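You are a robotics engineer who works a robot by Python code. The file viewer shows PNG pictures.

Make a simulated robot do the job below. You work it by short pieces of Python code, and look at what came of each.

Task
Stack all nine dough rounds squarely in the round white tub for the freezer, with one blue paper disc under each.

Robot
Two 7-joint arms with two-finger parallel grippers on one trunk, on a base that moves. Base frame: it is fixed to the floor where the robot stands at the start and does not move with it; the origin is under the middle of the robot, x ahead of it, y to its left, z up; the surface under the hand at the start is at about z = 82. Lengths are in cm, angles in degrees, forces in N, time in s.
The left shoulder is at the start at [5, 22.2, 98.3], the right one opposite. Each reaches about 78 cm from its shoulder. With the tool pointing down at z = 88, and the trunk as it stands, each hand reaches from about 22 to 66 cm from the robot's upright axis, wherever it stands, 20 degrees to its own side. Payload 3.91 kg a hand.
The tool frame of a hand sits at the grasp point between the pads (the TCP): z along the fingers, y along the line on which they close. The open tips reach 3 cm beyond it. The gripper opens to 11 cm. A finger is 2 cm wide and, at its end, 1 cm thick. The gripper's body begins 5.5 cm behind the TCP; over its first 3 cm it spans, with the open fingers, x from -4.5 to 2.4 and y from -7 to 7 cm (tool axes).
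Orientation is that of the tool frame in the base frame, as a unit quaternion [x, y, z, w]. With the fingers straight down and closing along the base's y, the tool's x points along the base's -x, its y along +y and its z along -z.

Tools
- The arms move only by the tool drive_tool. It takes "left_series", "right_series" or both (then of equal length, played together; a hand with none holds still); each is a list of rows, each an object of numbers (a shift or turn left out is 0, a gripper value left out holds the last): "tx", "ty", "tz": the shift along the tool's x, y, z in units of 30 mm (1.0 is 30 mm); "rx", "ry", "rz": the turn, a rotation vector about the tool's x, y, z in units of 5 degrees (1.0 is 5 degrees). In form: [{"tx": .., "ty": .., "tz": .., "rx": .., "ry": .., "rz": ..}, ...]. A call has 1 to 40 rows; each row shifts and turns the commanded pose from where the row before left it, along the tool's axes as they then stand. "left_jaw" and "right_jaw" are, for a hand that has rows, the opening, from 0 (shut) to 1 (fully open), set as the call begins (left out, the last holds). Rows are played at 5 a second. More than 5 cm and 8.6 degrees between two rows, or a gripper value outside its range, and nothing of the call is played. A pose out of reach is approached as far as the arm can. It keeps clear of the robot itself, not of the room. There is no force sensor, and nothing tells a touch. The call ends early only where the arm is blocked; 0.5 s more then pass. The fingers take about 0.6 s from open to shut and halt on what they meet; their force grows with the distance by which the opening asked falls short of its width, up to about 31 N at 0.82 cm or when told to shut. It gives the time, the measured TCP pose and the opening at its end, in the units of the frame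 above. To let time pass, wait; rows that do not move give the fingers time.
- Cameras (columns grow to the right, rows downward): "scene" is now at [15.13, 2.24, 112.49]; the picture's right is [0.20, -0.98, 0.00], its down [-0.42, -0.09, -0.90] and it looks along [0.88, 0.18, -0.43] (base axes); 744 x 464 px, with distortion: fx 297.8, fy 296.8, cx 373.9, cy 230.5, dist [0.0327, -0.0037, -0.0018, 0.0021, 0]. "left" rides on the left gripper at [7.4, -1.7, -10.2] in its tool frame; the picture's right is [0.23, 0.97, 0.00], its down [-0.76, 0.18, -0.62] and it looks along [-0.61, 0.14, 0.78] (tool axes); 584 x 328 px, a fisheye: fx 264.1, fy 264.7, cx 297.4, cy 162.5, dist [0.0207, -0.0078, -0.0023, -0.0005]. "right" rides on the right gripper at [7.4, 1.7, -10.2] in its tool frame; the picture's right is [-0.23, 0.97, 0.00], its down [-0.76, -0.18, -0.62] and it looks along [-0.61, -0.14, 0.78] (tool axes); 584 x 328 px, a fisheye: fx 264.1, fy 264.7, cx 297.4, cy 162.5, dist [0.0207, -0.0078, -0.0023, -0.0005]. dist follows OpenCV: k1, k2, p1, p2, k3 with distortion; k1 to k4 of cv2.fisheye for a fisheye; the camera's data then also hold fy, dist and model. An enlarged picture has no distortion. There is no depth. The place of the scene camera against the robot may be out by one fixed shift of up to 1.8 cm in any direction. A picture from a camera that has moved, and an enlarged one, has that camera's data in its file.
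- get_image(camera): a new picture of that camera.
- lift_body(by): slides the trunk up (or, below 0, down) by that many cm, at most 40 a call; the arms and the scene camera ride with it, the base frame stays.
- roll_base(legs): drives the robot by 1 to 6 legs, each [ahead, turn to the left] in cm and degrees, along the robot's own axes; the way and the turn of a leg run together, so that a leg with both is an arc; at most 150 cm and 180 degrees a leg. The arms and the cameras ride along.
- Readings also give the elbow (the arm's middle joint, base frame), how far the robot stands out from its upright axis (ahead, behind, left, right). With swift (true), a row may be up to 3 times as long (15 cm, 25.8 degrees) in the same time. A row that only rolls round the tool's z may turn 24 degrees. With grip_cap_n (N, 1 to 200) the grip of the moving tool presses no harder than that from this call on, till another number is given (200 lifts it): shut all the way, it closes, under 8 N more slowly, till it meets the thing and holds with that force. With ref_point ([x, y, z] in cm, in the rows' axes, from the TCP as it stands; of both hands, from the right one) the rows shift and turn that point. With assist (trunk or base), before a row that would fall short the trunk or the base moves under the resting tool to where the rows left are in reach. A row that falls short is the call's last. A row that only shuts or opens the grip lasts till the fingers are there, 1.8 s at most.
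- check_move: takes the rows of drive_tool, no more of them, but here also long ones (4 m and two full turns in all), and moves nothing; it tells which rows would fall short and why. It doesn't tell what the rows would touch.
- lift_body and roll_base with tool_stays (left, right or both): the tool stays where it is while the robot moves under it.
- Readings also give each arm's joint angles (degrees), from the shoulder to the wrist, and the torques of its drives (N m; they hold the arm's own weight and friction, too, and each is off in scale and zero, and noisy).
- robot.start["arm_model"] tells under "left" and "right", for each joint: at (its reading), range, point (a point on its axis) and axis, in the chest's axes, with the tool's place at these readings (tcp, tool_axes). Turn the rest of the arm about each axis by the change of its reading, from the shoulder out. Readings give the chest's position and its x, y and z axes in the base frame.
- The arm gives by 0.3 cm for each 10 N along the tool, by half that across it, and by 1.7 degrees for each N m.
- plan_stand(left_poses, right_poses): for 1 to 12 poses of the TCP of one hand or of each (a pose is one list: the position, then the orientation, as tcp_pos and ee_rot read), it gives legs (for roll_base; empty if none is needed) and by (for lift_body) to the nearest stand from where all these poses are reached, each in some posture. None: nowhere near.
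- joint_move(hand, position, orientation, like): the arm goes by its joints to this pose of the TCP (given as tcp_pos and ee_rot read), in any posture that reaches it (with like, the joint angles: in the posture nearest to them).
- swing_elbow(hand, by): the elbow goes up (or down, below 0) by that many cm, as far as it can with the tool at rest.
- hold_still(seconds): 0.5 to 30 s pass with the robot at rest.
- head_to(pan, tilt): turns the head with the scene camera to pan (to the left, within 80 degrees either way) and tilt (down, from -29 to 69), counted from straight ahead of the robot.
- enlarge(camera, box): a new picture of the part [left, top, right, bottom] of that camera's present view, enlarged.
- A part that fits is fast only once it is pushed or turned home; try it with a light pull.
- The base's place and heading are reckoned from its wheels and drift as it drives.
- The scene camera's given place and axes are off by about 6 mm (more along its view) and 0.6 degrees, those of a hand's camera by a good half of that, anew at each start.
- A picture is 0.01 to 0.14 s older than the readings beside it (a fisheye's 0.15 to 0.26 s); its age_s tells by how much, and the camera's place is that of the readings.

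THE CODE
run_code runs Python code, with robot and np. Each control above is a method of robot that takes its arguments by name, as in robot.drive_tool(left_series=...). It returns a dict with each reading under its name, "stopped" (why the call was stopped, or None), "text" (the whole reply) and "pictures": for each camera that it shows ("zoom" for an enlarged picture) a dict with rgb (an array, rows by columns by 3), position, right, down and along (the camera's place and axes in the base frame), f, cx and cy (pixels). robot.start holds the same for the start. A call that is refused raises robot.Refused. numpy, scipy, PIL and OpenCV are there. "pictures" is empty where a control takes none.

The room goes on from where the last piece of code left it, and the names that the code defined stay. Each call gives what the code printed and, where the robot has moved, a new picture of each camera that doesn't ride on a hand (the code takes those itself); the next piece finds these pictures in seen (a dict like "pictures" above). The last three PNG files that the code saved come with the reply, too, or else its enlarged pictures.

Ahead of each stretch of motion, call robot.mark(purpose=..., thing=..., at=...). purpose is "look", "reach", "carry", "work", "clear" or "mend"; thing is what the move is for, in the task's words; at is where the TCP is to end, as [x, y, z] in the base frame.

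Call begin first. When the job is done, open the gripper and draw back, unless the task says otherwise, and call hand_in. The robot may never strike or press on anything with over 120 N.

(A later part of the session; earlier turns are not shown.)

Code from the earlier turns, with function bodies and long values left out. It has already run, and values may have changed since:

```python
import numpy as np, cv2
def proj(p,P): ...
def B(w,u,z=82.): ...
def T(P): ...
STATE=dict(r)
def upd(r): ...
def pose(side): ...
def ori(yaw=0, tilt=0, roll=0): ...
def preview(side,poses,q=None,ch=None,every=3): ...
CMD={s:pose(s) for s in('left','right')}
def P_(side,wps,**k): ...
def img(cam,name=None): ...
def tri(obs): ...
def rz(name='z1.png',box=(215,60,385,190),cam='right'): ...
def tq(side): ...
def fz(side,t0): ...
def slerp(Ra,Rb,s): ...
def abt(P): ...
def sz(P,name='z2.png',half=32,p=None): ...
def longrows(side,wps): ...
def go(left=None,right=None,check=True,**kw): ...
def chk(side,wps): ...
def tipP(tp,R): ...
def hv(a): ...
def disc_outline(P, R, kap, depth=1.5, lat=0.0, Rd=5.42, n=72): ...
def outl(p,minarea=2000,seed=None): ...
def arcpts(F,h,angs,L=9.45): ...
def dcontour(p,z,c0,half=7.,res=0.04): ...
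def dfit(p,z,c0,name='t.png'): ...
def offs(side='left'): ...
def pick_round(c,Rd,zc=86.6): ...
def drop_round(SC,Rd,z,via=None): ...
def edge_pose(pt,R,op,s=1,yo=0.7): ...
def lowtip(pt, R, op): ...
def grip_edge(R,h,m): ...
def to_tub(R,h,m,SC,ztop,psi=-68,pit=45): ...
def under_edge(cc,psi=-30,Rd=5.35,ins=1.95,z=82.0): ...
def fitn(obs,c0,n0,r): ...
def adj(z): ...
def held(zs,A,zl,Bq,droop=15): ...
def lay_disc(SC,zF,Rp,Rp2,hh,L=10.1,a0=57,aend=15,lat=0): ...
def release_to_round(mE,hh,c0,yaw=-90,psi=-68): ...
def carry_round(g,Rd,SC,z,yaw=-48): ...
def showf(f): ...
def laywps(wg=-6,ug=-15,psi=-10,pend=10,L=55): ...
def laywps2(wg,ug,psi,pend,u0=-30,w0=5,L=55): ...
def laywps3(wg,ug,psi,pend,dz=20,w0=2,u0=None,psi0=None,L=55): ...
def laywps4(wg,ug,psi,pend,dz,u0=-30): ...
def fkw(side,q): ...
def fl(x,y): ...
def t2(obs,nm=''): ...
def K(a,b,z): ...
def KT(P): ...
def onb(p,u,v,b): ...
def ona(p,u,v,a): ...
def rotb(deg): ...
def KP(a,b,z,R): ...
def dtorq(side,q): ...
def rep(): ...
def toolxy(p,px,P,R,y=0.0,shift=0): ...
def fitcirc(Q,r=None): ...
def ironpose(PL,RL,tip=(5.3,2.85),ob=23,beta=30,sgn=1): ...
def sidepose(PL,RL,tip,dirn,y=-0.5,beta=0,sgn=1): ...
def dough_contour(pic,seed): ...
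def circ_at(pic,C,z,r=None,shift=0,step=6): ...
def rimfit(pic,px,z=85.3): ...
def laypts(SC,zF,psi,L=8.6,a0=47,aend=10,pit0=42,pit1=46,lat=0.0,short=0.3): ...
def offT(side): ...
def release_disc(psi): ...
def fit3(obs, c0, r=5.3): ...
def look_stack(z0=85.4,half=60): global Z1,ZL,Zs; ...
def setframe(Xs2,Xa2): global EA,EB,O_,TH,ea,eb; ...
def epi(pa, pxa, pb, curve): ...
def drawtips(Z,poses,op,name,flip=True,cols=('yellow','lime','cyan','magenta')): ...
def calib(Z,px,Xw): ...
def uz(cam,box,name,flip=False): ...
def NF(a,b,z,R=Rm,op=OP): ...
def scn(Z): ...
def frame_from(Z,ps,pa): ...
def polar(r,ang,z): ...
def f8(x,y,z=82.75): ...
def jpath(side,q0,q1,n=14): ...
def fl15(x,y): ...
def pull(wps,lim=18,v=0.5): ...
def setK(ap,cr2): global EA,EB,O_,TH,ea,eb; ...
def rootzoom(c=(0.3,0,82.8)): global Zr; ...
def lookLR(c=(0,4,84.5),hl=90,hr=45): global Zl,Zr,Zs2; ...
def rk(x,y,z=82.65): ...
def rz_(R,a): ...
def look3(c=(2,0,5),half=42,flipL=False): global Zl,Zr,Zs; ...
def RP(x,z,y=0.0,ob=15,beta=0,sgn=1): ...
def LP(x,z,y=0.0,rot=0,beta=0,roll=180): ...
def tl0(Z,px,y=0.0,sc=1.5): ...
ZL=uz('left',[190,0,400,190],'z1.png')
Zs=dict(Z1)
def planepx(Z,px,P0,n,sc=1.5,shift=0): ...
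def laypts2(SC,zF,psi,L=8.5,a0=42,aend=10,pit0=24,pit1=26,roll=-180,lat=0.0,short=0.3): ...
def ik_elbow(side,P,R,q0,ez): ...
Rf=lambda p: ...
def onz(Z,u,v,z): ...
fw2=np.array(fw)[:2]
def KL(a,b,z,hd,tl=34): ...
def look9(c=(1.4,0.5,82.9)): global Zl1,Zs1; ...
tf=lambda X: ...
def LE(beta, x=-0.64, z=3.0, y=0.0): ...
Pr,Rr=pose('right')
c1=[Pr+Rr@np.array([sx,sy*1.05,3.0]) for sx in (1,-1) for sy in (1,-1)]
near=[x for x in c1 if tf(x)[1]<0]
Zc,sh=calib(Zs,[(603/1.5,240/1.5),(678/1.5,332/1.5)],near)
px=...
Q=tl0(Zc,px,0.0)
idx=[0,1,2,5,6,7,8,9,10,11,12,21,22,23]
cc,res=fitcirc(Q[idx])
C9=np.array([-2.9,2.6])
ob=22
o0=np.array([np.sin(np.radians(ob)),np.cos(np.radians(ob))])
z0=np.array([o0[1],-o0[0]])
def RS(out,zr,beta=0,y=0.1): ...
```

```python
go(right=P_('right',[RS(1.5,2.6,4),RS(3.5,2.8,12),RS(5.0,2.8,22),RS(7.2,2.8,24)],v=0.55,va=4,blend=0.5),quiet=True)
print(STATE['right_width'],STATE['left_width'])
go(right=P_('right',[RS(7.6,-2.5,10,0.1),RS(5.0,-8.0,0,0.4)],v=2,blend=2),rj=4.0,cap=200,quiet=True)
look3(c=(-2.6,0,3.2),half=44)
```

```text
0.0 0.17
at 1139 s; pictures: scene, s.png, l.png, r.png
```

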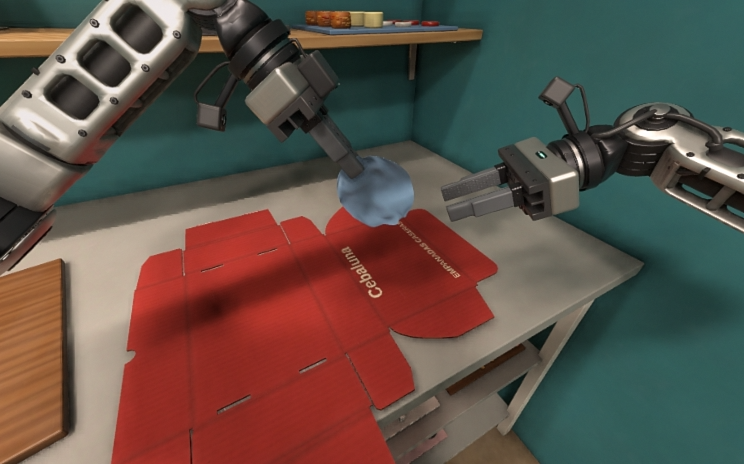

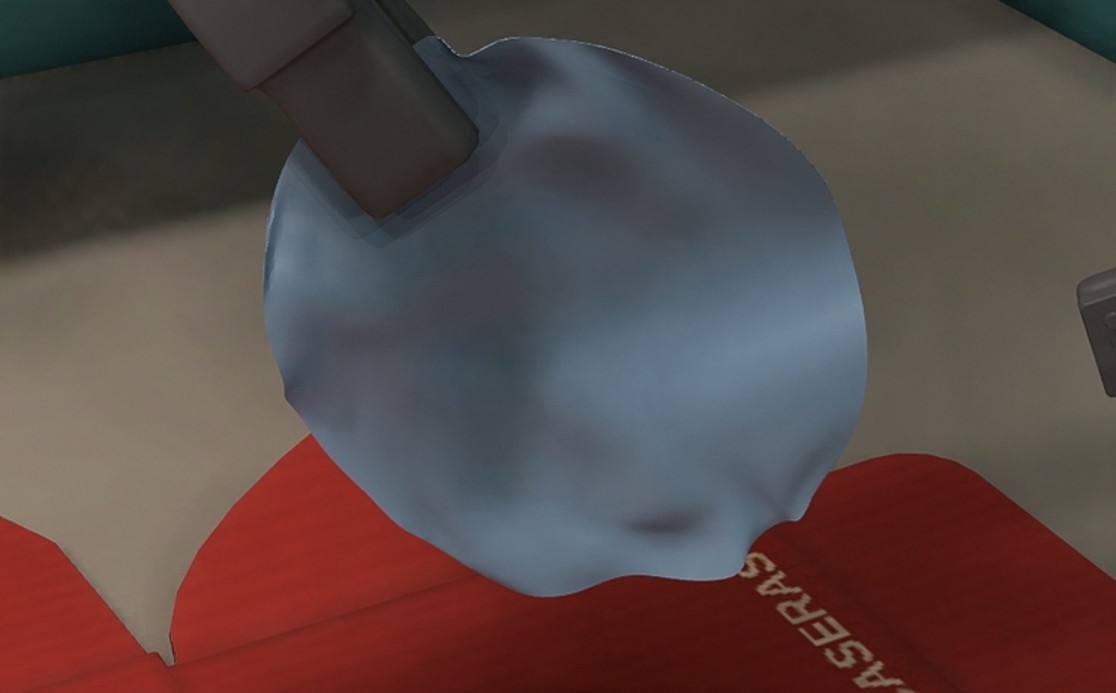

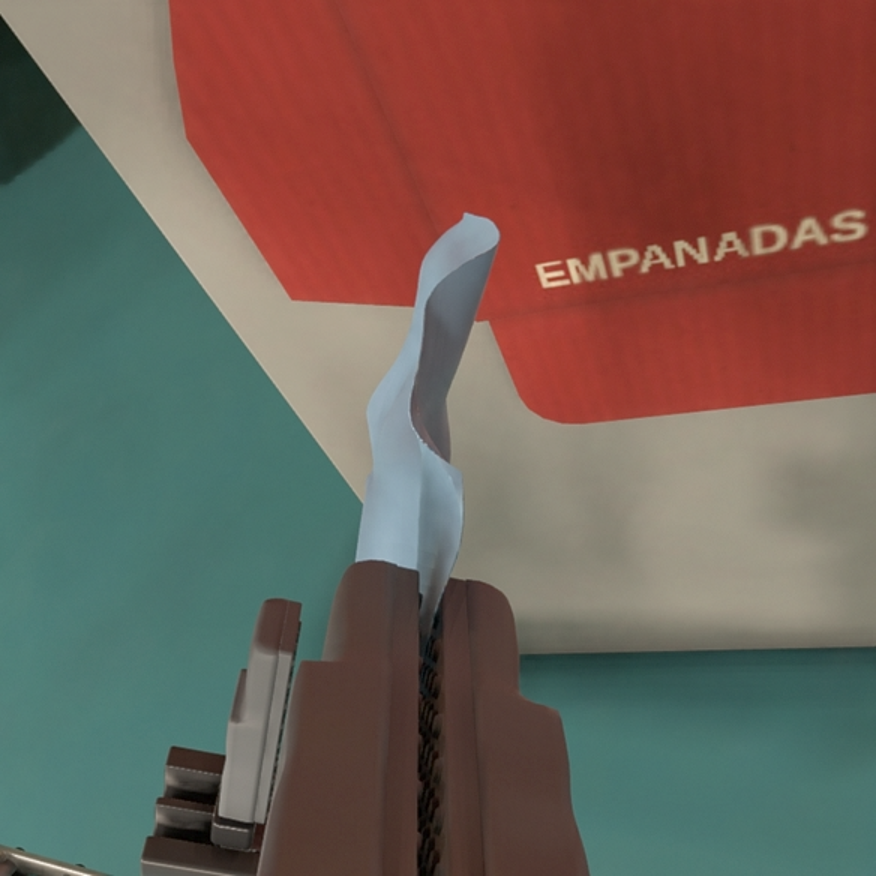

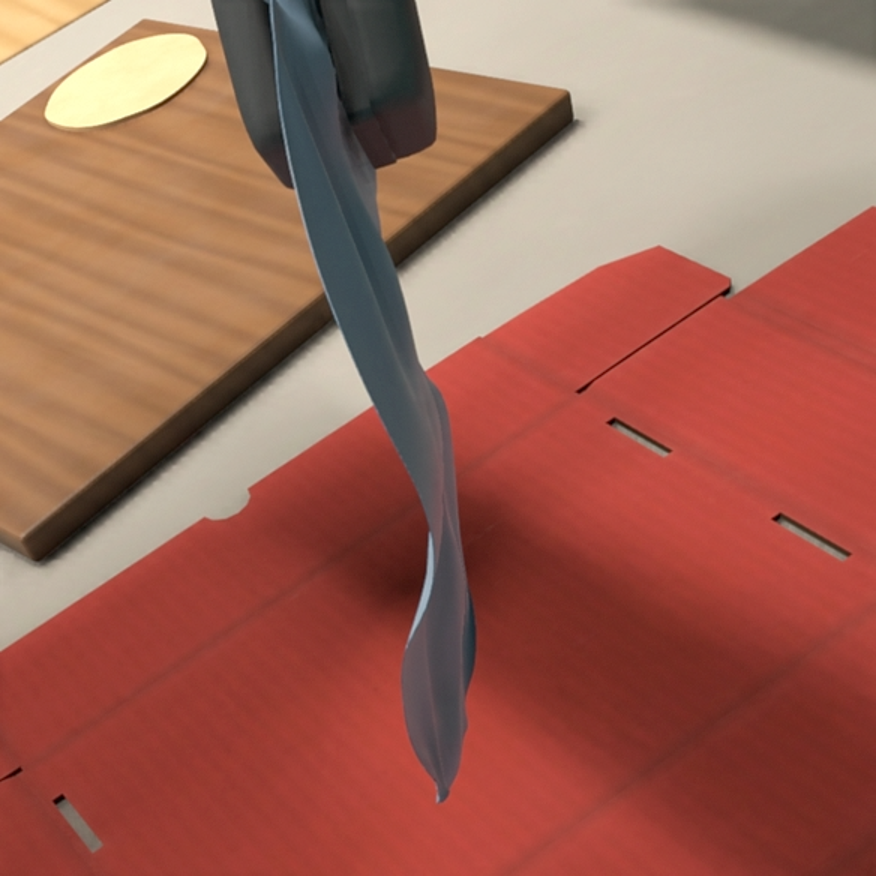

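```python
Pl,Rl=pose('left')
Zc,sh=calib(Zs,[(378/1.5,218/1.5),(479/1.5,138/1.5)],[Pl+Rl@np.array([1,-1.05,3.0]),Pl+Rl@np.array([-1,-1.05,3.0])]); print(sh)
px=[(415,45),(520,38),(620,55),(720,95),(800,150),(840,220),(865,320),(860,410),(830,470),(797,518),(740,572),(640,575),(545,597),(470,565),(400,522),(320,445),(286,395),(265,300),(272,205),(300,140)]
Q=toolxy(Zc,[(u/1.5,v/1.5) for u,v in px],Pl,Rl,0.0)[:,[0,2]]; print(Q.round(1).tolist()); print(fitcirc(Q))
print(STATE['left_joint angles'],T(np.array(STATE['left_elbow'])))
psi=-82
pre=tipP(np.r_[np.array([5.3,25.6])+17*fw2,93.0],Rf(24))
mid=tipP(np.r_[np.array([5.3,17.0])+17*fw2,98.0],slerp(CMD['left'][1],pre[1],0.8))
pth=P_('left',[mid,pre],v=3,blend=3); preview('left',pth); print(chk('left',pth))
```

```text
[ 0.    0.08 -0.07]
[[-0.9, 1.5], [-2.2, 2.4], [-3.3, 3.5], [-4.2, 4.9], [-4.7, 6.4], [-4.5, 7.8], [-3.9, 9.6], [-2.9, 11.0], [-1.8, 11.7], [-0.8, 12.2], [0.7, 12.6], [2.1, 11.6], [3.8, 11.0], [4.5, 9.6], [4.9, 8.2], [5.0, 6.1], [4.8, 5.0], [3.9, 3.5], [2.7, 2.2], [1.6, 1.6]]
(array([0.27, 6.93, 5.12]), array([ 0.44,  0.1 , -0.15, -0.24, -0.15, -0.25, -0.21,  0.01,  0.08,  0.25,  0.52, -0.12,  0.24, -0.14, -0.33, -0.32, -0.18, -0.08,  0.18,  0.34]))
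[79.5, 40.7, -47.1, 94.5, 101.6, -93.2, -24.7] [ 22.98  11.98 104.67]
0 [ 19.5 -20.4 106. ] [ 78.  43. -46.  96. 102. -92. -23.] 0.0 elbow [ 23.  13. 104.]
3 [ 19.3 -13.7 104.5] [ 66.  60. -39. 110. 112. -81.  -8.] 0.0 elbow [ 21.  23. 103.]
6 [ 19.   -6.8 102.9] [ 52.  87. -37. 120. 130. -61.  -7.] 0.0 elbow [ 15.  34. 107.]
9 [ 18.8   0.  101.3] [ 56. 112. -57. 127. 155. -48. -19.] 0.0 elbow [  6.  39. 114.]
12 [18.5  6.9 99.7] [ 67. 126. -77. 129. 164. -50. -18.] 0.0 elbow [ -2.  42. 114.]
15 [18.1 14.3 96. ] [ 75. 138. -95. 126. 164. -54. -13.] 0.0 elbow [ -8.  43. 113.]
17 [18.  17.4 94.2] [  76.  141. -100.  123.  164.  -55.  -11.] 0.0 elbow [-10.  43. 113.]
every row is in reach
at 1139 s; pictures: scene
```

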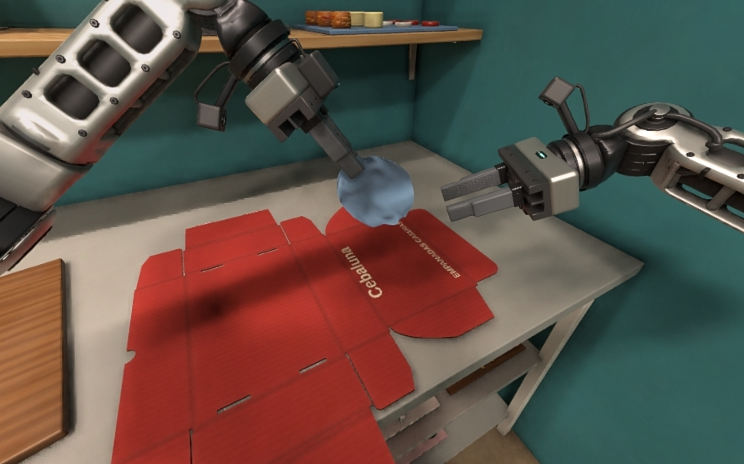

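```python
robot.mark(purpose='carry',thing='blue paper disc',at=B(4.6,29.8,89).tolist())
pre=tipP(np.r_[np.array([5.3,26.3])+17*fw2,93.0],Rf(24))
go(left=P_('left',[mid,pre],v=3,blend=3))
r=upd(robot.roll_base(legs=[[-17,0]])); print(r['stopped'],STATE['robot x, y, heading'])
for s in CMD: CMD[s]=pose(s)
r=upd(robot.head_to(pan=55,tilt=42))
print(T(pose('left')[0]+3*pose('left')[1][:,2]))
look_stack(half=55)
```

```text
left wuz [17.99 18.14 94.32] off [0.04 0.04 0.1 ] rot [0.  0.1 0.1] w 0.17 q [85.0, 143.0, -102.0, 122.0, 156.0, -60.0, -4.0] elb [-11.  43. 110.]
right wuz [ 11.77 -35.06 100.79] off [-0.1  -0.03 -0.12] rot [-0.3  0.4 -0.1] w 4.01 q [80.0, 33.0, -73.0, 76.0, -41.0, 66.0, -69.0] elb [-25. -48. 104.]
t 1142.8 stopped None
None [1.73, 11.14, -27.8]
[ 5.53 26.3  93.19]
at 1146 s; pictures: scene, z0.png, z1.png
```

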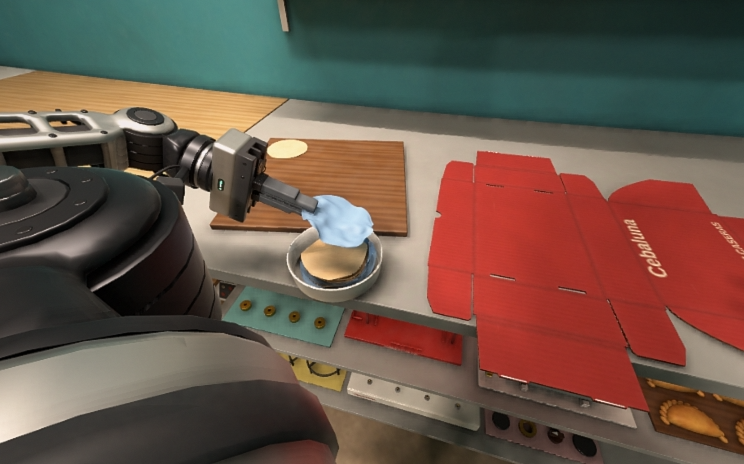

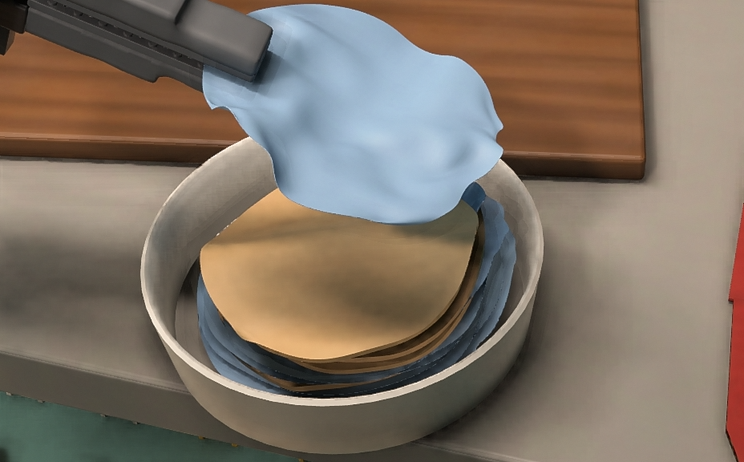

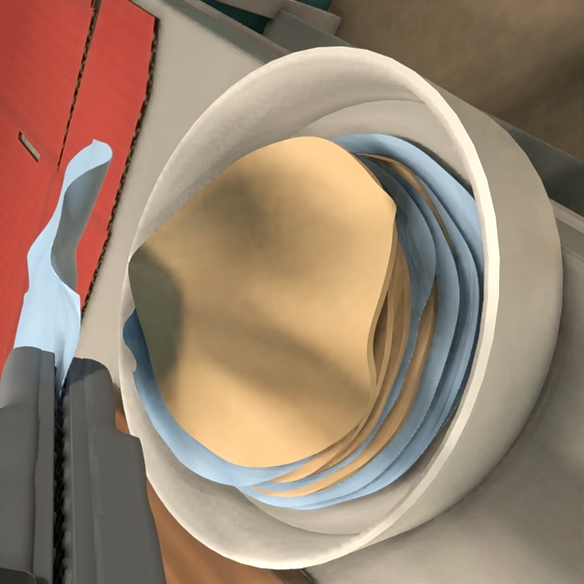

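```python
rl=[(120,390),(123,290),(150,200),(200,125),(265,70),(335,46),(400,62),(455,115),(487,190),(499,290),(486,380),(450,460),(385,535),(320,565),(250,563),(175,525),(135,460)]
rs=[(141,275),(155,220),(200,167),(245,140),(505,163),(535,210),(543,260),(525,320),(470,370),(390,400),(310,405),(230,388),(165,340)]
print(fit3([(ZL,rl),(Zs,rs)],[5.3,23.8,85.3],r=7.5))
for Z,p in ((ZL,rl),(Zs,rs)): print(fitcirc(np.array([onz(Z,u,v,85.3)[:2] for u,v in p]))[0])
for a,b in (((478,215),(129,262)),((201,250),(397,208)),((201,250),(368,350))):
    X,e=tri([(Zs,*a),(ZL,*b)]); print(T(X).round(2),e)
rl8=[(129,262),(185,200),(245,155),(300,137),(345,150),(397,208),(385,280),(368,350),(368,400),(335,445),(270,466),(215,455),(175,410),(150,345)]
ro8=[(201,250),(240,215),(275,190),(478,215),(468,265),(440,315),(395,345),(320,359),(260,345),(215,305)]
print(fit3([(Zs,ro8),(ZL,rl8)],[4.8,23.7,85.6],r=5.0))
for q,(i,j) in (((201,250),(5,9)),((240,215),(6,11)),((275,190),(8,12)),((478,215),(0,2)),((468,265),(0,3)),((440,315),(1,4)),((395,345),(1,5)),((320,359),(2,6)),((260,345),(3,7)),((215,305),(4,8))):
    X,e=epi(Zs,q,ZL,rl8[i:j]); print(q,T(X).round(2),e)
```

```text
(array([ 5.35, 23.61, 85.52, -0.01, -0.01]), 0.15)
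[ 5.58 23.39  7.55]
[ 5.28 23.84  7.46]
[ 5.87 18.87 87.37] [[-0.6, 2.2], [-2.1, 1.4]]
[ 0.24 27.29 88.33] [[-12.9, 17.9], [-37.7, 19.9]]
[ 2.56 28.16 86.68] [[0.9, -1.6], [2.8, -1.4]]
(array([ 4.61, 23.4 , 85.75,  0.02,  0.08]), 0.42)
(201, 250) [ 2.37 28.08 86.8 ] 0.7
(240, 215) [ 5.63 28.23 85.36] 1.3
(275, 190) [ 7.15 27.4  85.49] 0.2
(478, 215) [ 5.87 18.87 87.37] 6.3
(468, 265) [ 4.32 18.8  86.47] 1.7
(440, 315) [ 2.51 19.32 85.68] 0.9
(395, 345) [ 1.08 20.51 85.39] 0.4
(320, 359) [ 0.06 22.89 85.13] 0.4
(260, 345) [ 0.41 25.25 84.81] 6.7
(215, 305) [-0.32 26.23 87.39] 0.0
at 1146 s; pictures: none, as the robot has not moved
```

```python
tps=[((5.1,26.6,91.0),24),((4.95,27.15,89.3),24),((4.9,27.4,87.9),24)]
go(left=P_('left',[tipP(np.array(t),Rf(p)) for t,p in tps],v=1.4,blend=0.8))
print(T(pose('left')[0]+3*pose('left')[1][:,2]))
look_stack(half=45)
```

```text
left wuz [ 4.6  29.97 89.13] off [ 0.08 -0.15  0.01] rot [0.  0.2 0.1] w 0.17 q [89.0, 142.0, -113.0, 118.0, 153.0, -59.0, -11.0] elb [-24.  53. 107.]
right wuz [ -0.97 -24.24 100.82] off [-0.03  0.03 -0.01] rot [0. 0. 0.] w 4.01 q [80.0, 33.0, -73.0, 76.0, -41.0, 66.0, -69.0] elb [-38. -38. 104.]
t 1148.3 stopped None
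[ 4.97 27.25 87.91]
at 1148 s; pictures: scene, z0.png, z1.png
```

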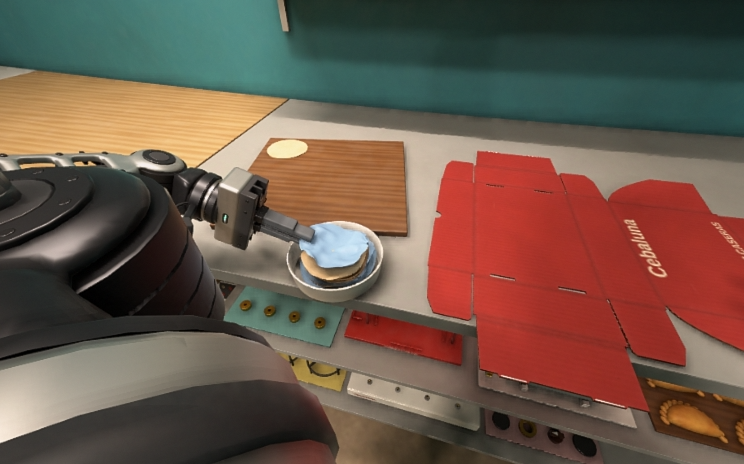

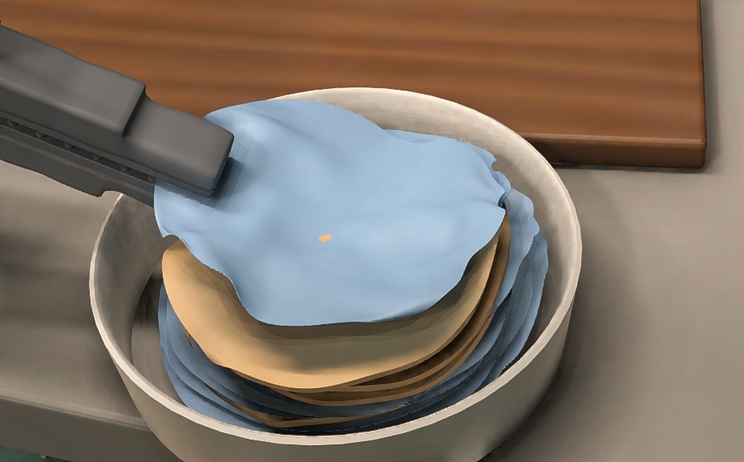

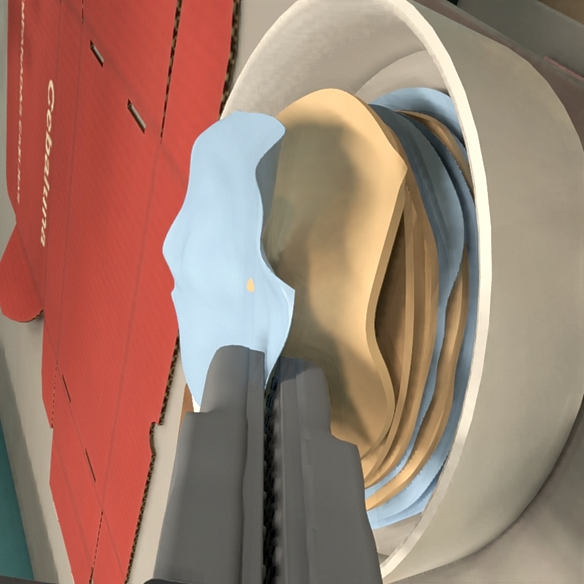

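```python
for a,b in (((325,238),(251,286)),((505,207),(163,248)),((163,237),(294,290)),((255,320),(284,128))):
    X,e=tri([(Zs,*a),(ZL,*b)]); print(T(X).round(2),e)
do=[(205,115),(270,99),(340,108),(385,130),(440,138),(485,165),(505,207),(470,265),(430,308),(350,322),(265,323),(225,275),(163,237),(155,180)]
zs=[88.2,87.9,87.5,87.0,87.0,87.2,87.3,87.0,87,87,87.1,87.8,87.6,88.4]
Q=np.array([onz(Zs,u,v,z)[:2] for (u,v),z in zip(do,zs)]); print(Q.round(1).tolist()); print(fitcirc(Q))
```

```text
[ 4.21 23.74 86.96] [[0.6, -4.2], [4.0, -3.3]]
[ 6.14 18.81 87.5 ] [[0.2, -1.7], [1.3, -1.0]]
[ 1.92 27.6  88.25] [[0.7, -3.5], [4.3, -3.5]]
[ 0.34 24.26 87.52] [[1.6, -5.3], [5.9, -5.4]]
[[7.0, 28.6], [8.5, 27.1], [9.0, 25.0], [8.9, 23.5], [9.0, 21.7], [8.0, 20.0], [6.3, 18.9], [4.0, 19.3], [2.2, 19.9], [1.1, 21.9], [0.4, 24.1], [1.3, 25.5], [2.3, 27.9], [3.7, 28.7]]
(array([ 4.98, 23.86,  4.64]), array([ 0.46,  0.11, -0.42, -0.67, -0.08,  0.27,  0.52,  0.03,  0.2 , -0.33, -0.1 , -0.56,  0.21,  0.34]))
at 1148 s; pictures: none, as the robot has not moved
```

```python
hh=hv(psi); P,R=CMD['left']; m=T(P+3*R[:,2])
robot.mark(purpose='clear',thing='blue paper disc',at=B(*(m-4.5*hh+np.array([0,0,8]))).tolist())
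wps=[tipP(m-1.1*hh+np.array([0,0,0.3]),Rf(29)),tipP(m-2.5*hh+np.array([0,0,1.1]),Rf(37)),tipP(m-3.2*hh+np.array([0,0,3.0]),Rf(46))]
go(left=[CMD['left']]*2+P_('left',wps,v=1.2,va=6,blend=0.5),lj=1.3,quiet=True)
for yaw in (20,-160):
    Rv=ori(yaw,0); pth=P_('left',[tipP(np.array([4.4,27,93]),slerp(CMD['left'][1],Rv,0.5)),tipP(np.array([4.3,23.6,90.5]),Rv)],v=2.5,blend=2); print(yaw); preview('left',pth,every=5)
look_stack(half=45)
```

```text
20
0 [ 4.2 32.2 93.3] [ 67. 145. -88. 126. 143. -56.   8.] 0.0 elbow [-24.  52. 117.]
5 [ 4.3 25.3 94.4] [ 22. 146. -44. 139. 131. -44.  58.] 0.0 elbow [-14.  43. 131.]
7 [ 4.3 23.6 93.5] [  9. 147. -32. 139. 129. -44.  70.] 0.0 elbow [-10.  39. 132.]
-160
0 [ 4.2 32.5 93.1] [ 70. 144. -90. 124. 144. -59.   4.] 0.0 elbow [-24.  53. 116.]
5 [ 4.7 30.7 94.2] [ 73. 135. -83. 120. 138. -73. -16.] 0.0 elbow [-19.  53. 114.]
10 [ 5.1 28.8 95.3] [ 75. 124. -76. 120. 130. -84. -35.] 0.0 elbow [-14.  53. 112.]
15 [ 5.  26.8 95. ] [ 76. 116. -71. 124. 120. -91. -54.] 0.0 elbow [-10.  52. 111.]
20 [ 4.6 24.9 94.1] [ 77. 110. -68. 132. 108. -94. -74.] 0.0 elbow [ -7.  51. 111.]
24 [ 4.3 23.6 93.5] [ 77. 107. -68. 139. 100. -94. -87.] 0.0 elbow [ -6.  51. 110.]
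at 1151 s; pictures: scene, z0.png, z1.png
```

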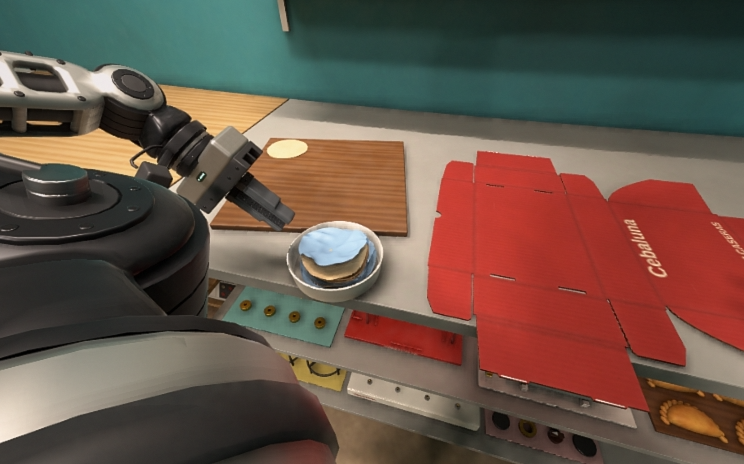

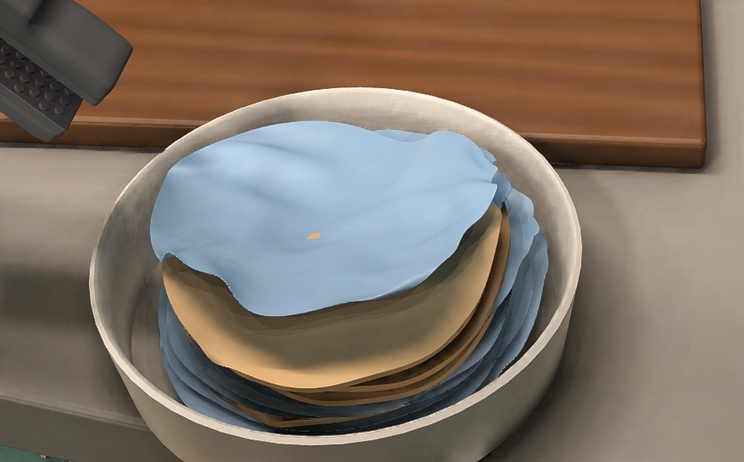

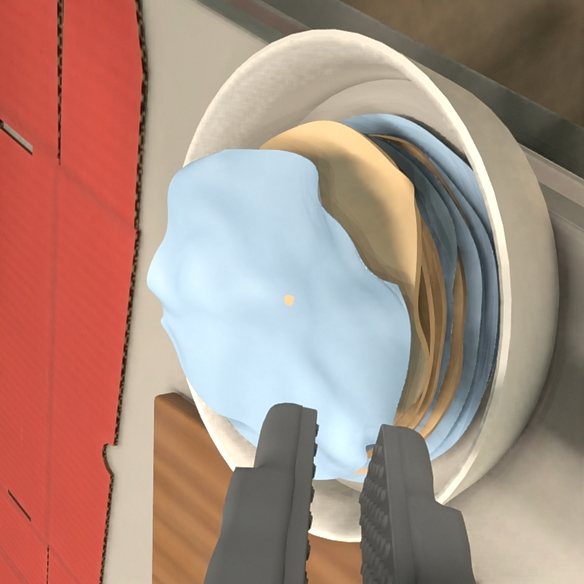

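```python
Rv=ori(20,0)
robot.mark(purpose='work',thing='dough round (pat flat)',at=B(4.8,23.7,89).tolist())
pth=P_('left',[tipP(np.array([4.4,27.5,92]),slerp(CMD['left'][1],Rv,0.45)),tipP(np.array([4.3,23.6,89.3]),Rv)],v=1.6,va=5,blend=1.5)
print(chk('left',pth+[tipP(np.array([4.9,23.7,85.9]),Rv)]))
go(left=pth,lj=4.6)
look_stack(half=45)
```

```text
every row is in reach
left wuz [ 4.48 23.44 92.13] off [ 0.18 -0.16 -0.17] rot [ 0.2 -0.2  0.2] w 4.56 q [24.0, 127.0, -35.0, 139.0, 110.0, -62.0, 86.0] elb [ -8.  46. 124.]
right wuz [ -0.96 -24.24 100.8 ] off [-0.02  0.03 -0.03] rot [0. 0. 0.] w 4.01 q [80.0, 33.0, -73.0, 76.0, -41.0, 66.0, -69.0] elb [-38. -38. 104.]
t 1153.0 stopped None
at 1153 s; pictures: scene, z0.png, z1.png
```

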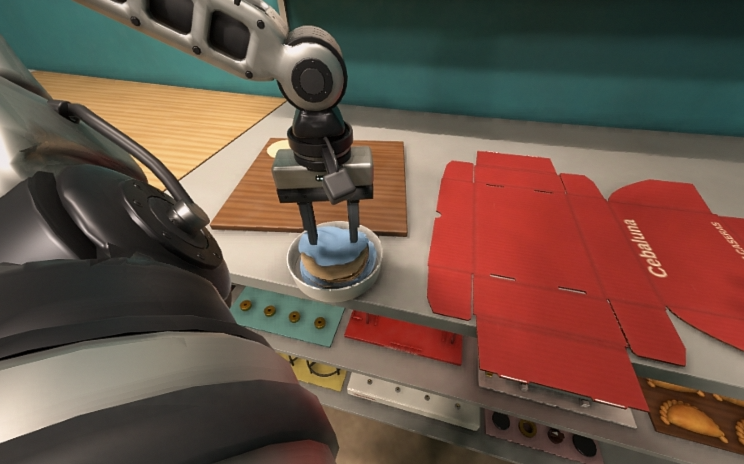

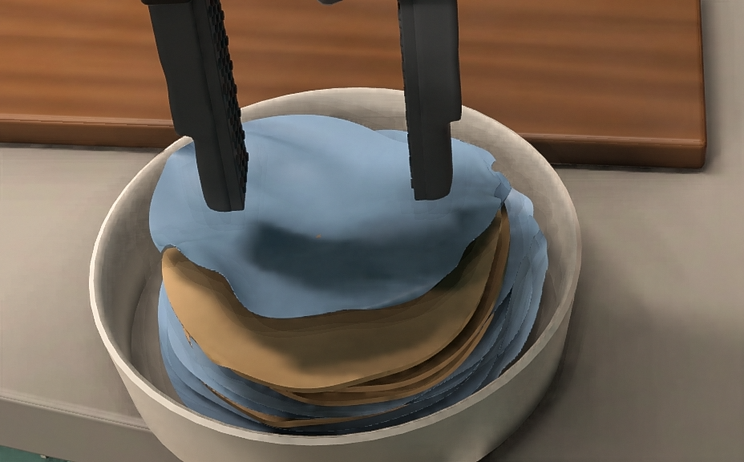

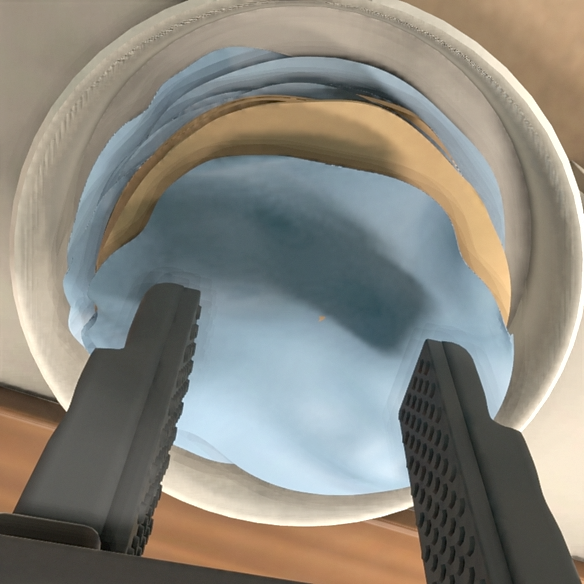

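```python
o=offT('left'); T0l=tq('left')
go(left=P_('left',[tipP(np.array([4.3,23.65,87.2])-o,Rv),tipP(np.array([4.75,23.75,86.1])-o,Rv)],v=0.5,blend=0.3),quiet=True)
print(T(pose('left')[0]+3*pose('left')[1][:,2]),offT('left'),fz('left',T0l))
look_stack(half=45)
```

```text
[ 4.49 23.82 86.23] [-0.1  -0.07 -0.04] [2.  0.9 0.6]
at 1155 s; pictures: scene, z0.png, z1.png
```

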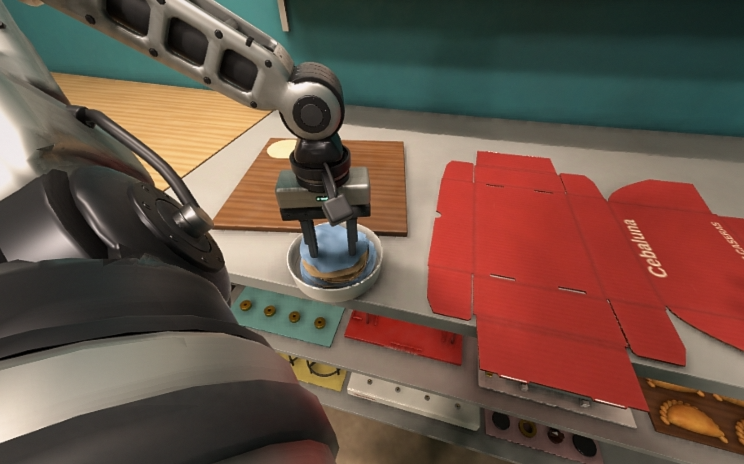

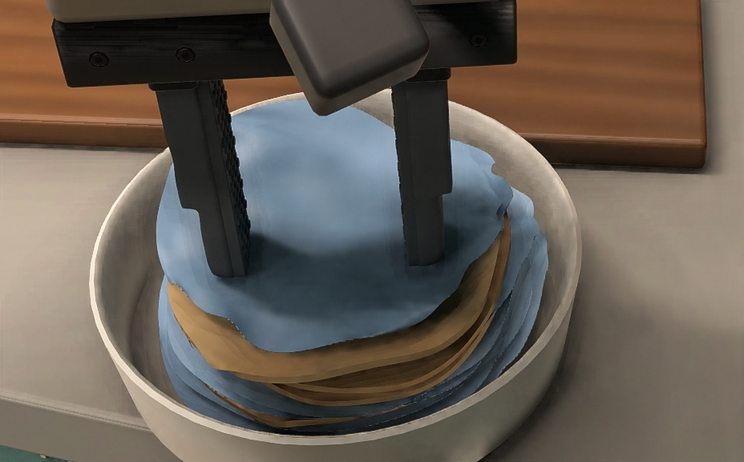

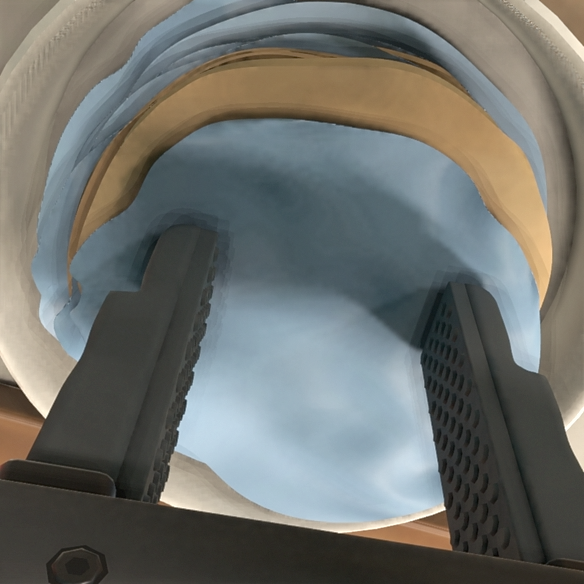

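```python
o=offT('left')
go(left=P_('left',[tipP(np.array([4.9,23.8,85.85])-o,Rv)],v=0.3),quiet=True)
print(T(pose('left')[0]+3*pose('left')[1][:,2]),offT('left'),fz('left',T0l))
robot.mark(purpose='clear',thing='dough round',at=B(5,24,94).tolist())
go(left=P_('left',[tipP(np.array([4.95,23.85,87.5]),Rv),tipP(np.array([6.0,24.8,91.5]),Rv)],v=1.3,blend=1),quiet=True)
look_stack(half=45)
```

```text
[ 5.02 23.83 85.97] [ 0.01 -0.03  0.08] [1.5 0.9 0.2]
at 1158 s; pictures: scene, z0.png, z1.png
```

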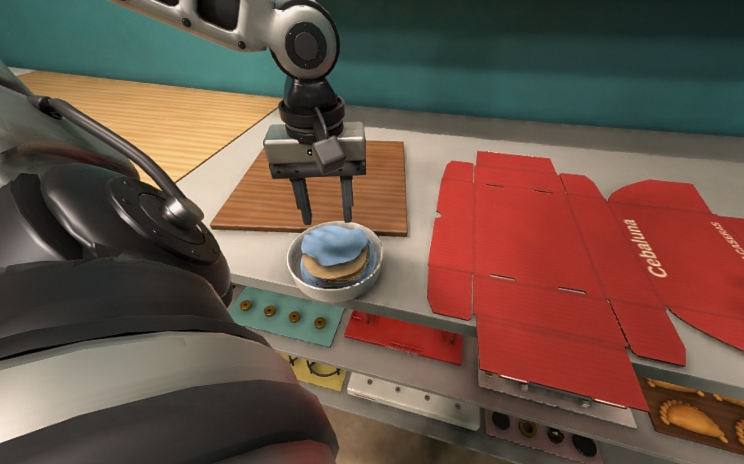

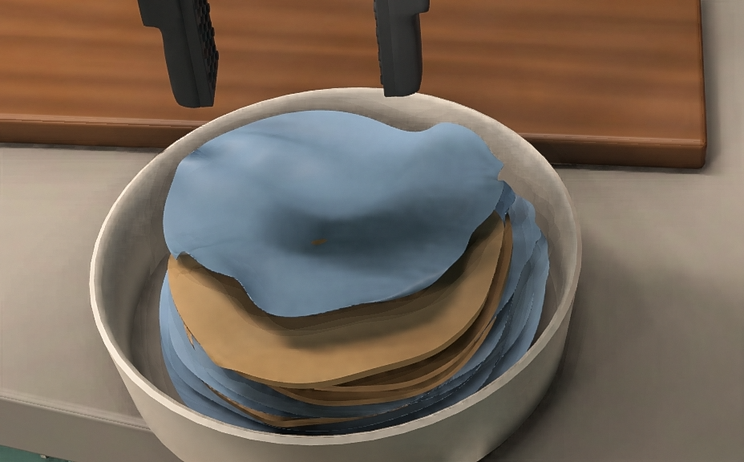

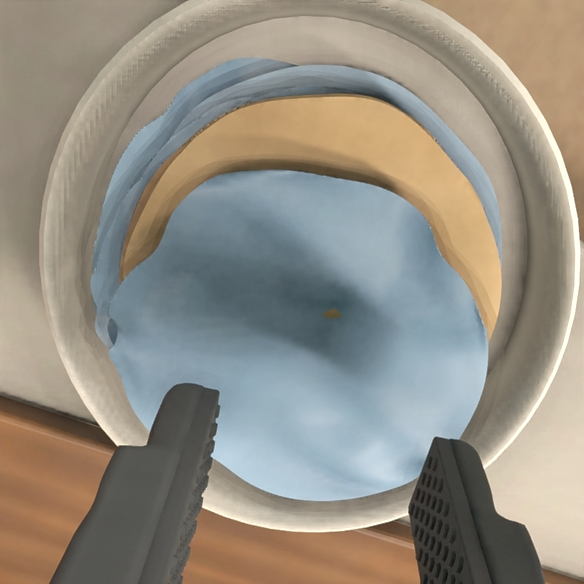

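```python
for a,b in (((319,242),(332,314)),((170,257),(487,345)),((503,217),(122,283)),((265,313),(412,201))):
    X,e=tri([(Zs,*a),(ZL,*b)]); print(T(X).round(2),e)
dl=[(122,283),(155,250),(175,207),(215,178),(280,170),(360,181),(412,201),(440,250),(470,290),(487,345),(480,405),(465,440),(400,485),(330,501),(260,487),(215,460),(145,428),(113,350),(112,305),(122,283)]
so=[(490,213),(455,260),(420,290),(350,305),(290,317),(255,303),(225,275),(183,254),(165,235),(170,185),(205,145),(260,118),(330,111),(400,130),(445,123),(485,145),(500,175)]
segs=[(0,2),(0,3),(1,4),(2,6),(4,7),(5,8),(6,9),(7,10),(8,11),(9,12),(10,13),(11,14),(12,15),(13,17),(14,18),(15,19),(16,20)]
Q=[]
for q,(i,j) in zip(so,segs):
    X,e=epi(Zs,q,ZL,dl[i:j]); Q.append(T(X)); print(q,T(X).round(2),e)
Q=np.array(Q); print(fitcirc(Q[:,:2]))
r8=[(122,283),(135,215),(165,160),(210,118),(255,98),(320,95),(380,101),(430,135),(475,195),(498,255),(500,310),(490,340)]
for q,(i,j) in (((495,265),(0,3)),((470,320),(0,4)),((430,350),(1,5)),((380,366),(2,6)),((300,384),(3,8)),((235,370),(5,9)),((190,325),(7,11)),((170,280),(8,12))):
    X,e=epi(Zs,q,ZL,r8[i:j]); print('r8',q,T(X).round(2),e)
```

```text
[ 4.78 24.15 85.95] [[3.9, -0.2], [4.0, 0.9]]
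[ 3.2  28.33 85.77] [[3.2, 0.7], [2.8, 1.5]]
[ 7.   19.03 86.2 ] [[3.5, -1.6], [4.4, -0.4]]
[ 1.29 24.28 86.52] [[8.1, 0.2], [8.8, 2.6]]
(490, 213) [ 6.01 19.24 87.21] 0.7
(455, 260) [ 4.32 19.59 86.96] 21.0
(420, 290) [ 3.28 20.2  86.65] 32.2
(350, 305) [ 1.94 22.18 86.75] 1.6
(290, 317) [ 1.45 23.86 86.31] 0.5
(255, 303) [ 1.77 25.07 86.21] 0.6
(225, 275) [ 2.   25.98 86.89] 1.2
(183, 254) [ 2.97 27.81 86.3 ] 0.6
(165, 235) [ 4.58 29.35 85.11] 0.5
(170, 185) [ 5.77 29.53 86.1 ] 1.4
(205, 145) [ 6.74 28.64 87.13] 0.3
(260, 118) [ 8.79 27.72 86.71] 1.2
(330, 111) [10.42 25.99 86.  ] 0.3
(400, 130) [11.4  23.97 84.77] 0.6
(445, 123) [10.69 22.13 86.09] 1.9
(485, 145) [11.04 20.88 85.11] 0.2
(500, 175) [12.83 20.91 82.08] 0.4
(array([ 6.59, 23.92,  5.09]), array([-0.38, -0.2 , -0.11, -0.13,  0.06, -0.13, -0.06,  0.23,  0.71,  0.59, -0.37, -0.7 , -0.74, -0.29, -0.63,  0.3 ,  1.84]))
r8 (495, 265) [ 4.56 18.69 86.63] 0.7
r8 (470, 320) [ 3.01 19.03 85.83] 0.8
r8 (430, 350) [ 1.76 19.84 85.71] 0.6
r8 (380, 366) [ 0.89 21.04 85.65] 0.9
r8 (300, 384) [ 0.15 23.18 85.09] 0.7
r8 (235, 370) [ 0.45 25.34 84.69] 0.2
r8 (190, 325) [ 1.28 27.03 85.24] 1.3
r8 (170, 280) [ 3.16 28.59 84.76] 0.3
at 1158 s; pictures: none, as the robot has not moved
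```

```python
c0=np.array([38.0,48.9])
tg=(B(*(c0-17*fw2),90.5),Rv)
mid=(B(12,36,95.5),Rv)
pth=P_('left',[mid,tg],v=3.5,blend=4); preview('left',pth); print(chk('left',pth+[(B(*(c0-17*fw2),87),Rv),(B(*(c0-17*fw2),85.6),Rv)]))
print(chk('left',pth+[(B(*(c0-17*fw2+np.array([0.5,0.6])),88),Rv),(B(*(c0-17*fw2+np.array([0.5,0.6])),85.6),Rv)]))
```

```text
0 [ 6.5 25.7 94.6] [ 29. 129. -37. 134. 115. -66.  77.] 0.0 elbow [-10.  47. 125.]
3 [10.9 33.9 95.3] [ 36. 132. -51. 120. 117. -68.  55.] 0.0 elbow [-12.  48. 124.]
6 [15.5 42.4 94.2] [ 38. 128. -61. 102. 117. -70.  38.] 0.0 elbow [-11.  49. 122.]
9 [20.1 50.8 92.4] [ 39. 119. -66.  78. 118. -74.  21.] 0.0 elbow [ -8.  49. 119.]
12 [24.5 58.9 90.7] [ 36. 102. -59.  41. 114. -83.   1.] 0.0 elbow [ -2.  48. 112.]
13 [25.  59.8 90.5] [ 34.  99. -54.  34. 110. -85.  -2.] 0.0 elbow [ -1.  47. 111.]
every row is in reach
every row is in reach
at 1158 s; pictures: scene
```

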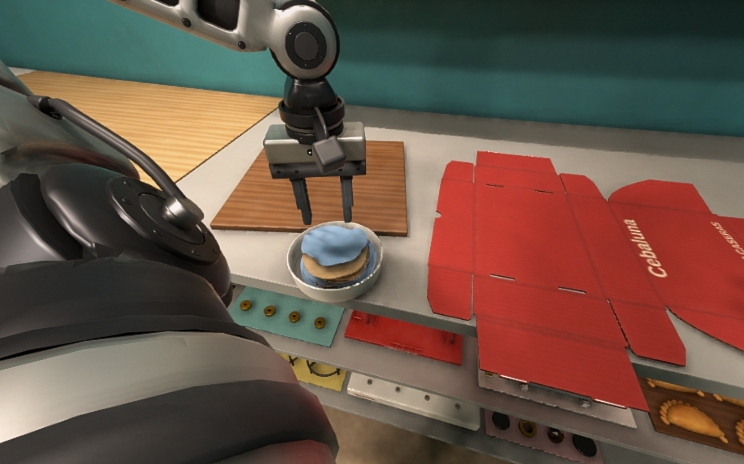

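```python
robot.mark(purpose='reach',thing='dough round',at=B(*c0,85.6).tolist())
go(left=pth,lj=7)
r=upd(robot.roll_base(legs=[[17,0]])); print(r['stopped'],STATE['robot x, y, heading'])
for s in CMD: CMD[s]=pose(s)
print(T(pose('left')[0]),T(pose('right')[0]))
c,e=dfit(img('left'),83.5,c0); print(c,e)
```

```text
left wuz [25.   59.9  90.45] off [ 0.03  0.09 -0.05] rot [ 0.4 -0.   0.2] w 7.01 q [36.0, 99.0, -56.0, 35.0, 110.0, -86.0, -2.0] elb [ -1.  47. 111.]
right wuz [ -0.98 -24.24 100.83] off [-0.04  0.03  0.  ] rot [0. 0. 0.] w 4.01 q [80.0, 33.0, -73.0, 76.0, -41.0, 66.0, -69.0] elb [-38. -38. 104.]
t 1160.9 stopped None
None [16.51, 3.36, -27.5]
[37.76 48.83 90.36] [ 12.11 -35.15 100.76]
[37.65 48.75] 0.2
at 1163 s; pictures: scene, t.png
```

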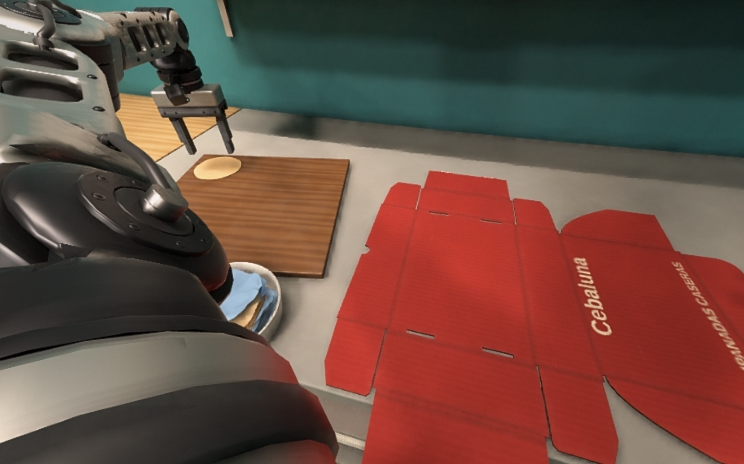

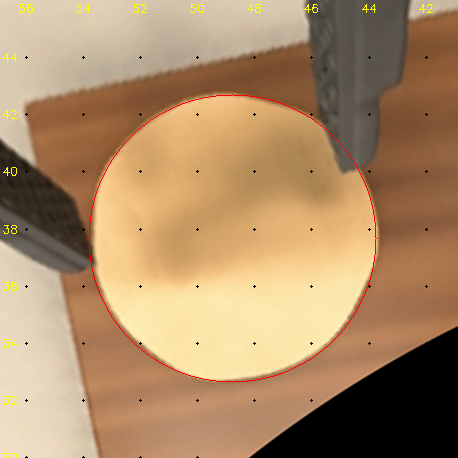

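```python
g=pick_round(c,Rv)
r=upd(robot.hold_still(seconds=0.5)); print(STATE['left_width'])
z=rz('z1.png',(160,20,440,230),'left')
```

```text
pressed [37.57 48.88 86.48]
5.73
0.49 [37.61 48.78 86.67]
0.51
at 1167 s; pictures: scene, z3.png, z1.png
```

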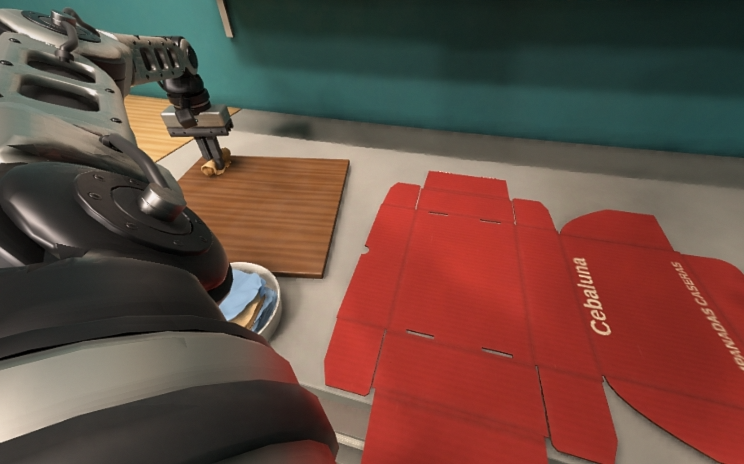

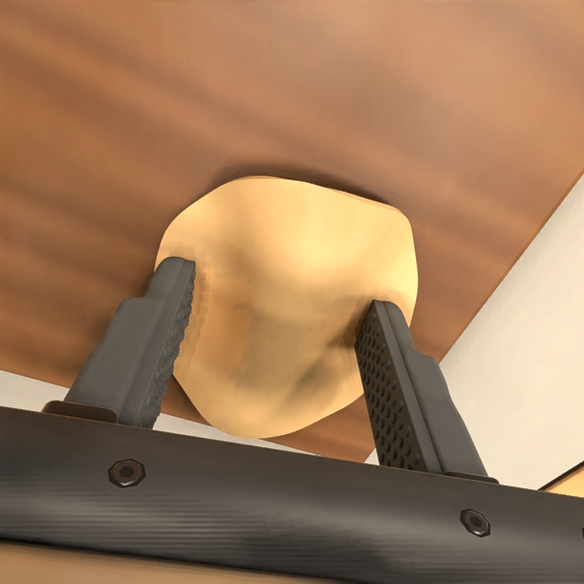

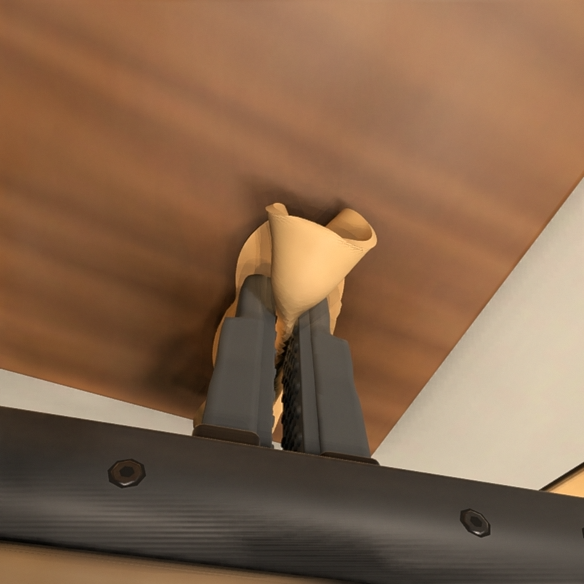

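```python
robot.mark(purpose='carry',thing='dough round',at=B(5.5,23.8,95).tolist())
dv=np.array([-0.79,-0.61])
pth=P_('left',[(B(*(g+1.3*dv),91.5),Rv),(B(*(np.array([5.5,23.8])+17*fw2+np.array([0.3,0])),96.3),Rv)],v=2.5,blend=2)
go(left=pth)
print(STATE['left_width'])
z=rz('z1.png',(160,20,440,230),'left')
Z=sz(pose('left')[0]+np.array([0,0,-2]),'z0.png',half=45)
```

```text
left wuz [18.8  12.94 96.47] off [-0.03  0.06  0.17] rot [ 0.2  0.2 -0.1] w 0.46 q [28.0, 129.0, -30.0, 134.0, 118.0, -69.0, 80.0] elb [  3.  36. 125.]
right wuz [ 11.99 -35.15 100.71] off [-0.11 -0.   -0.05] rot [0. 0. 0.] w 4.01 q [80.0, 33.0, -73.0, 76.0, -41.0, 66.0, -68.0] elb [-25. -49. 104.]
t 1171.8 stopped None
0.46
at 1172 s; pictures: scene, z1.png, z0.png
```

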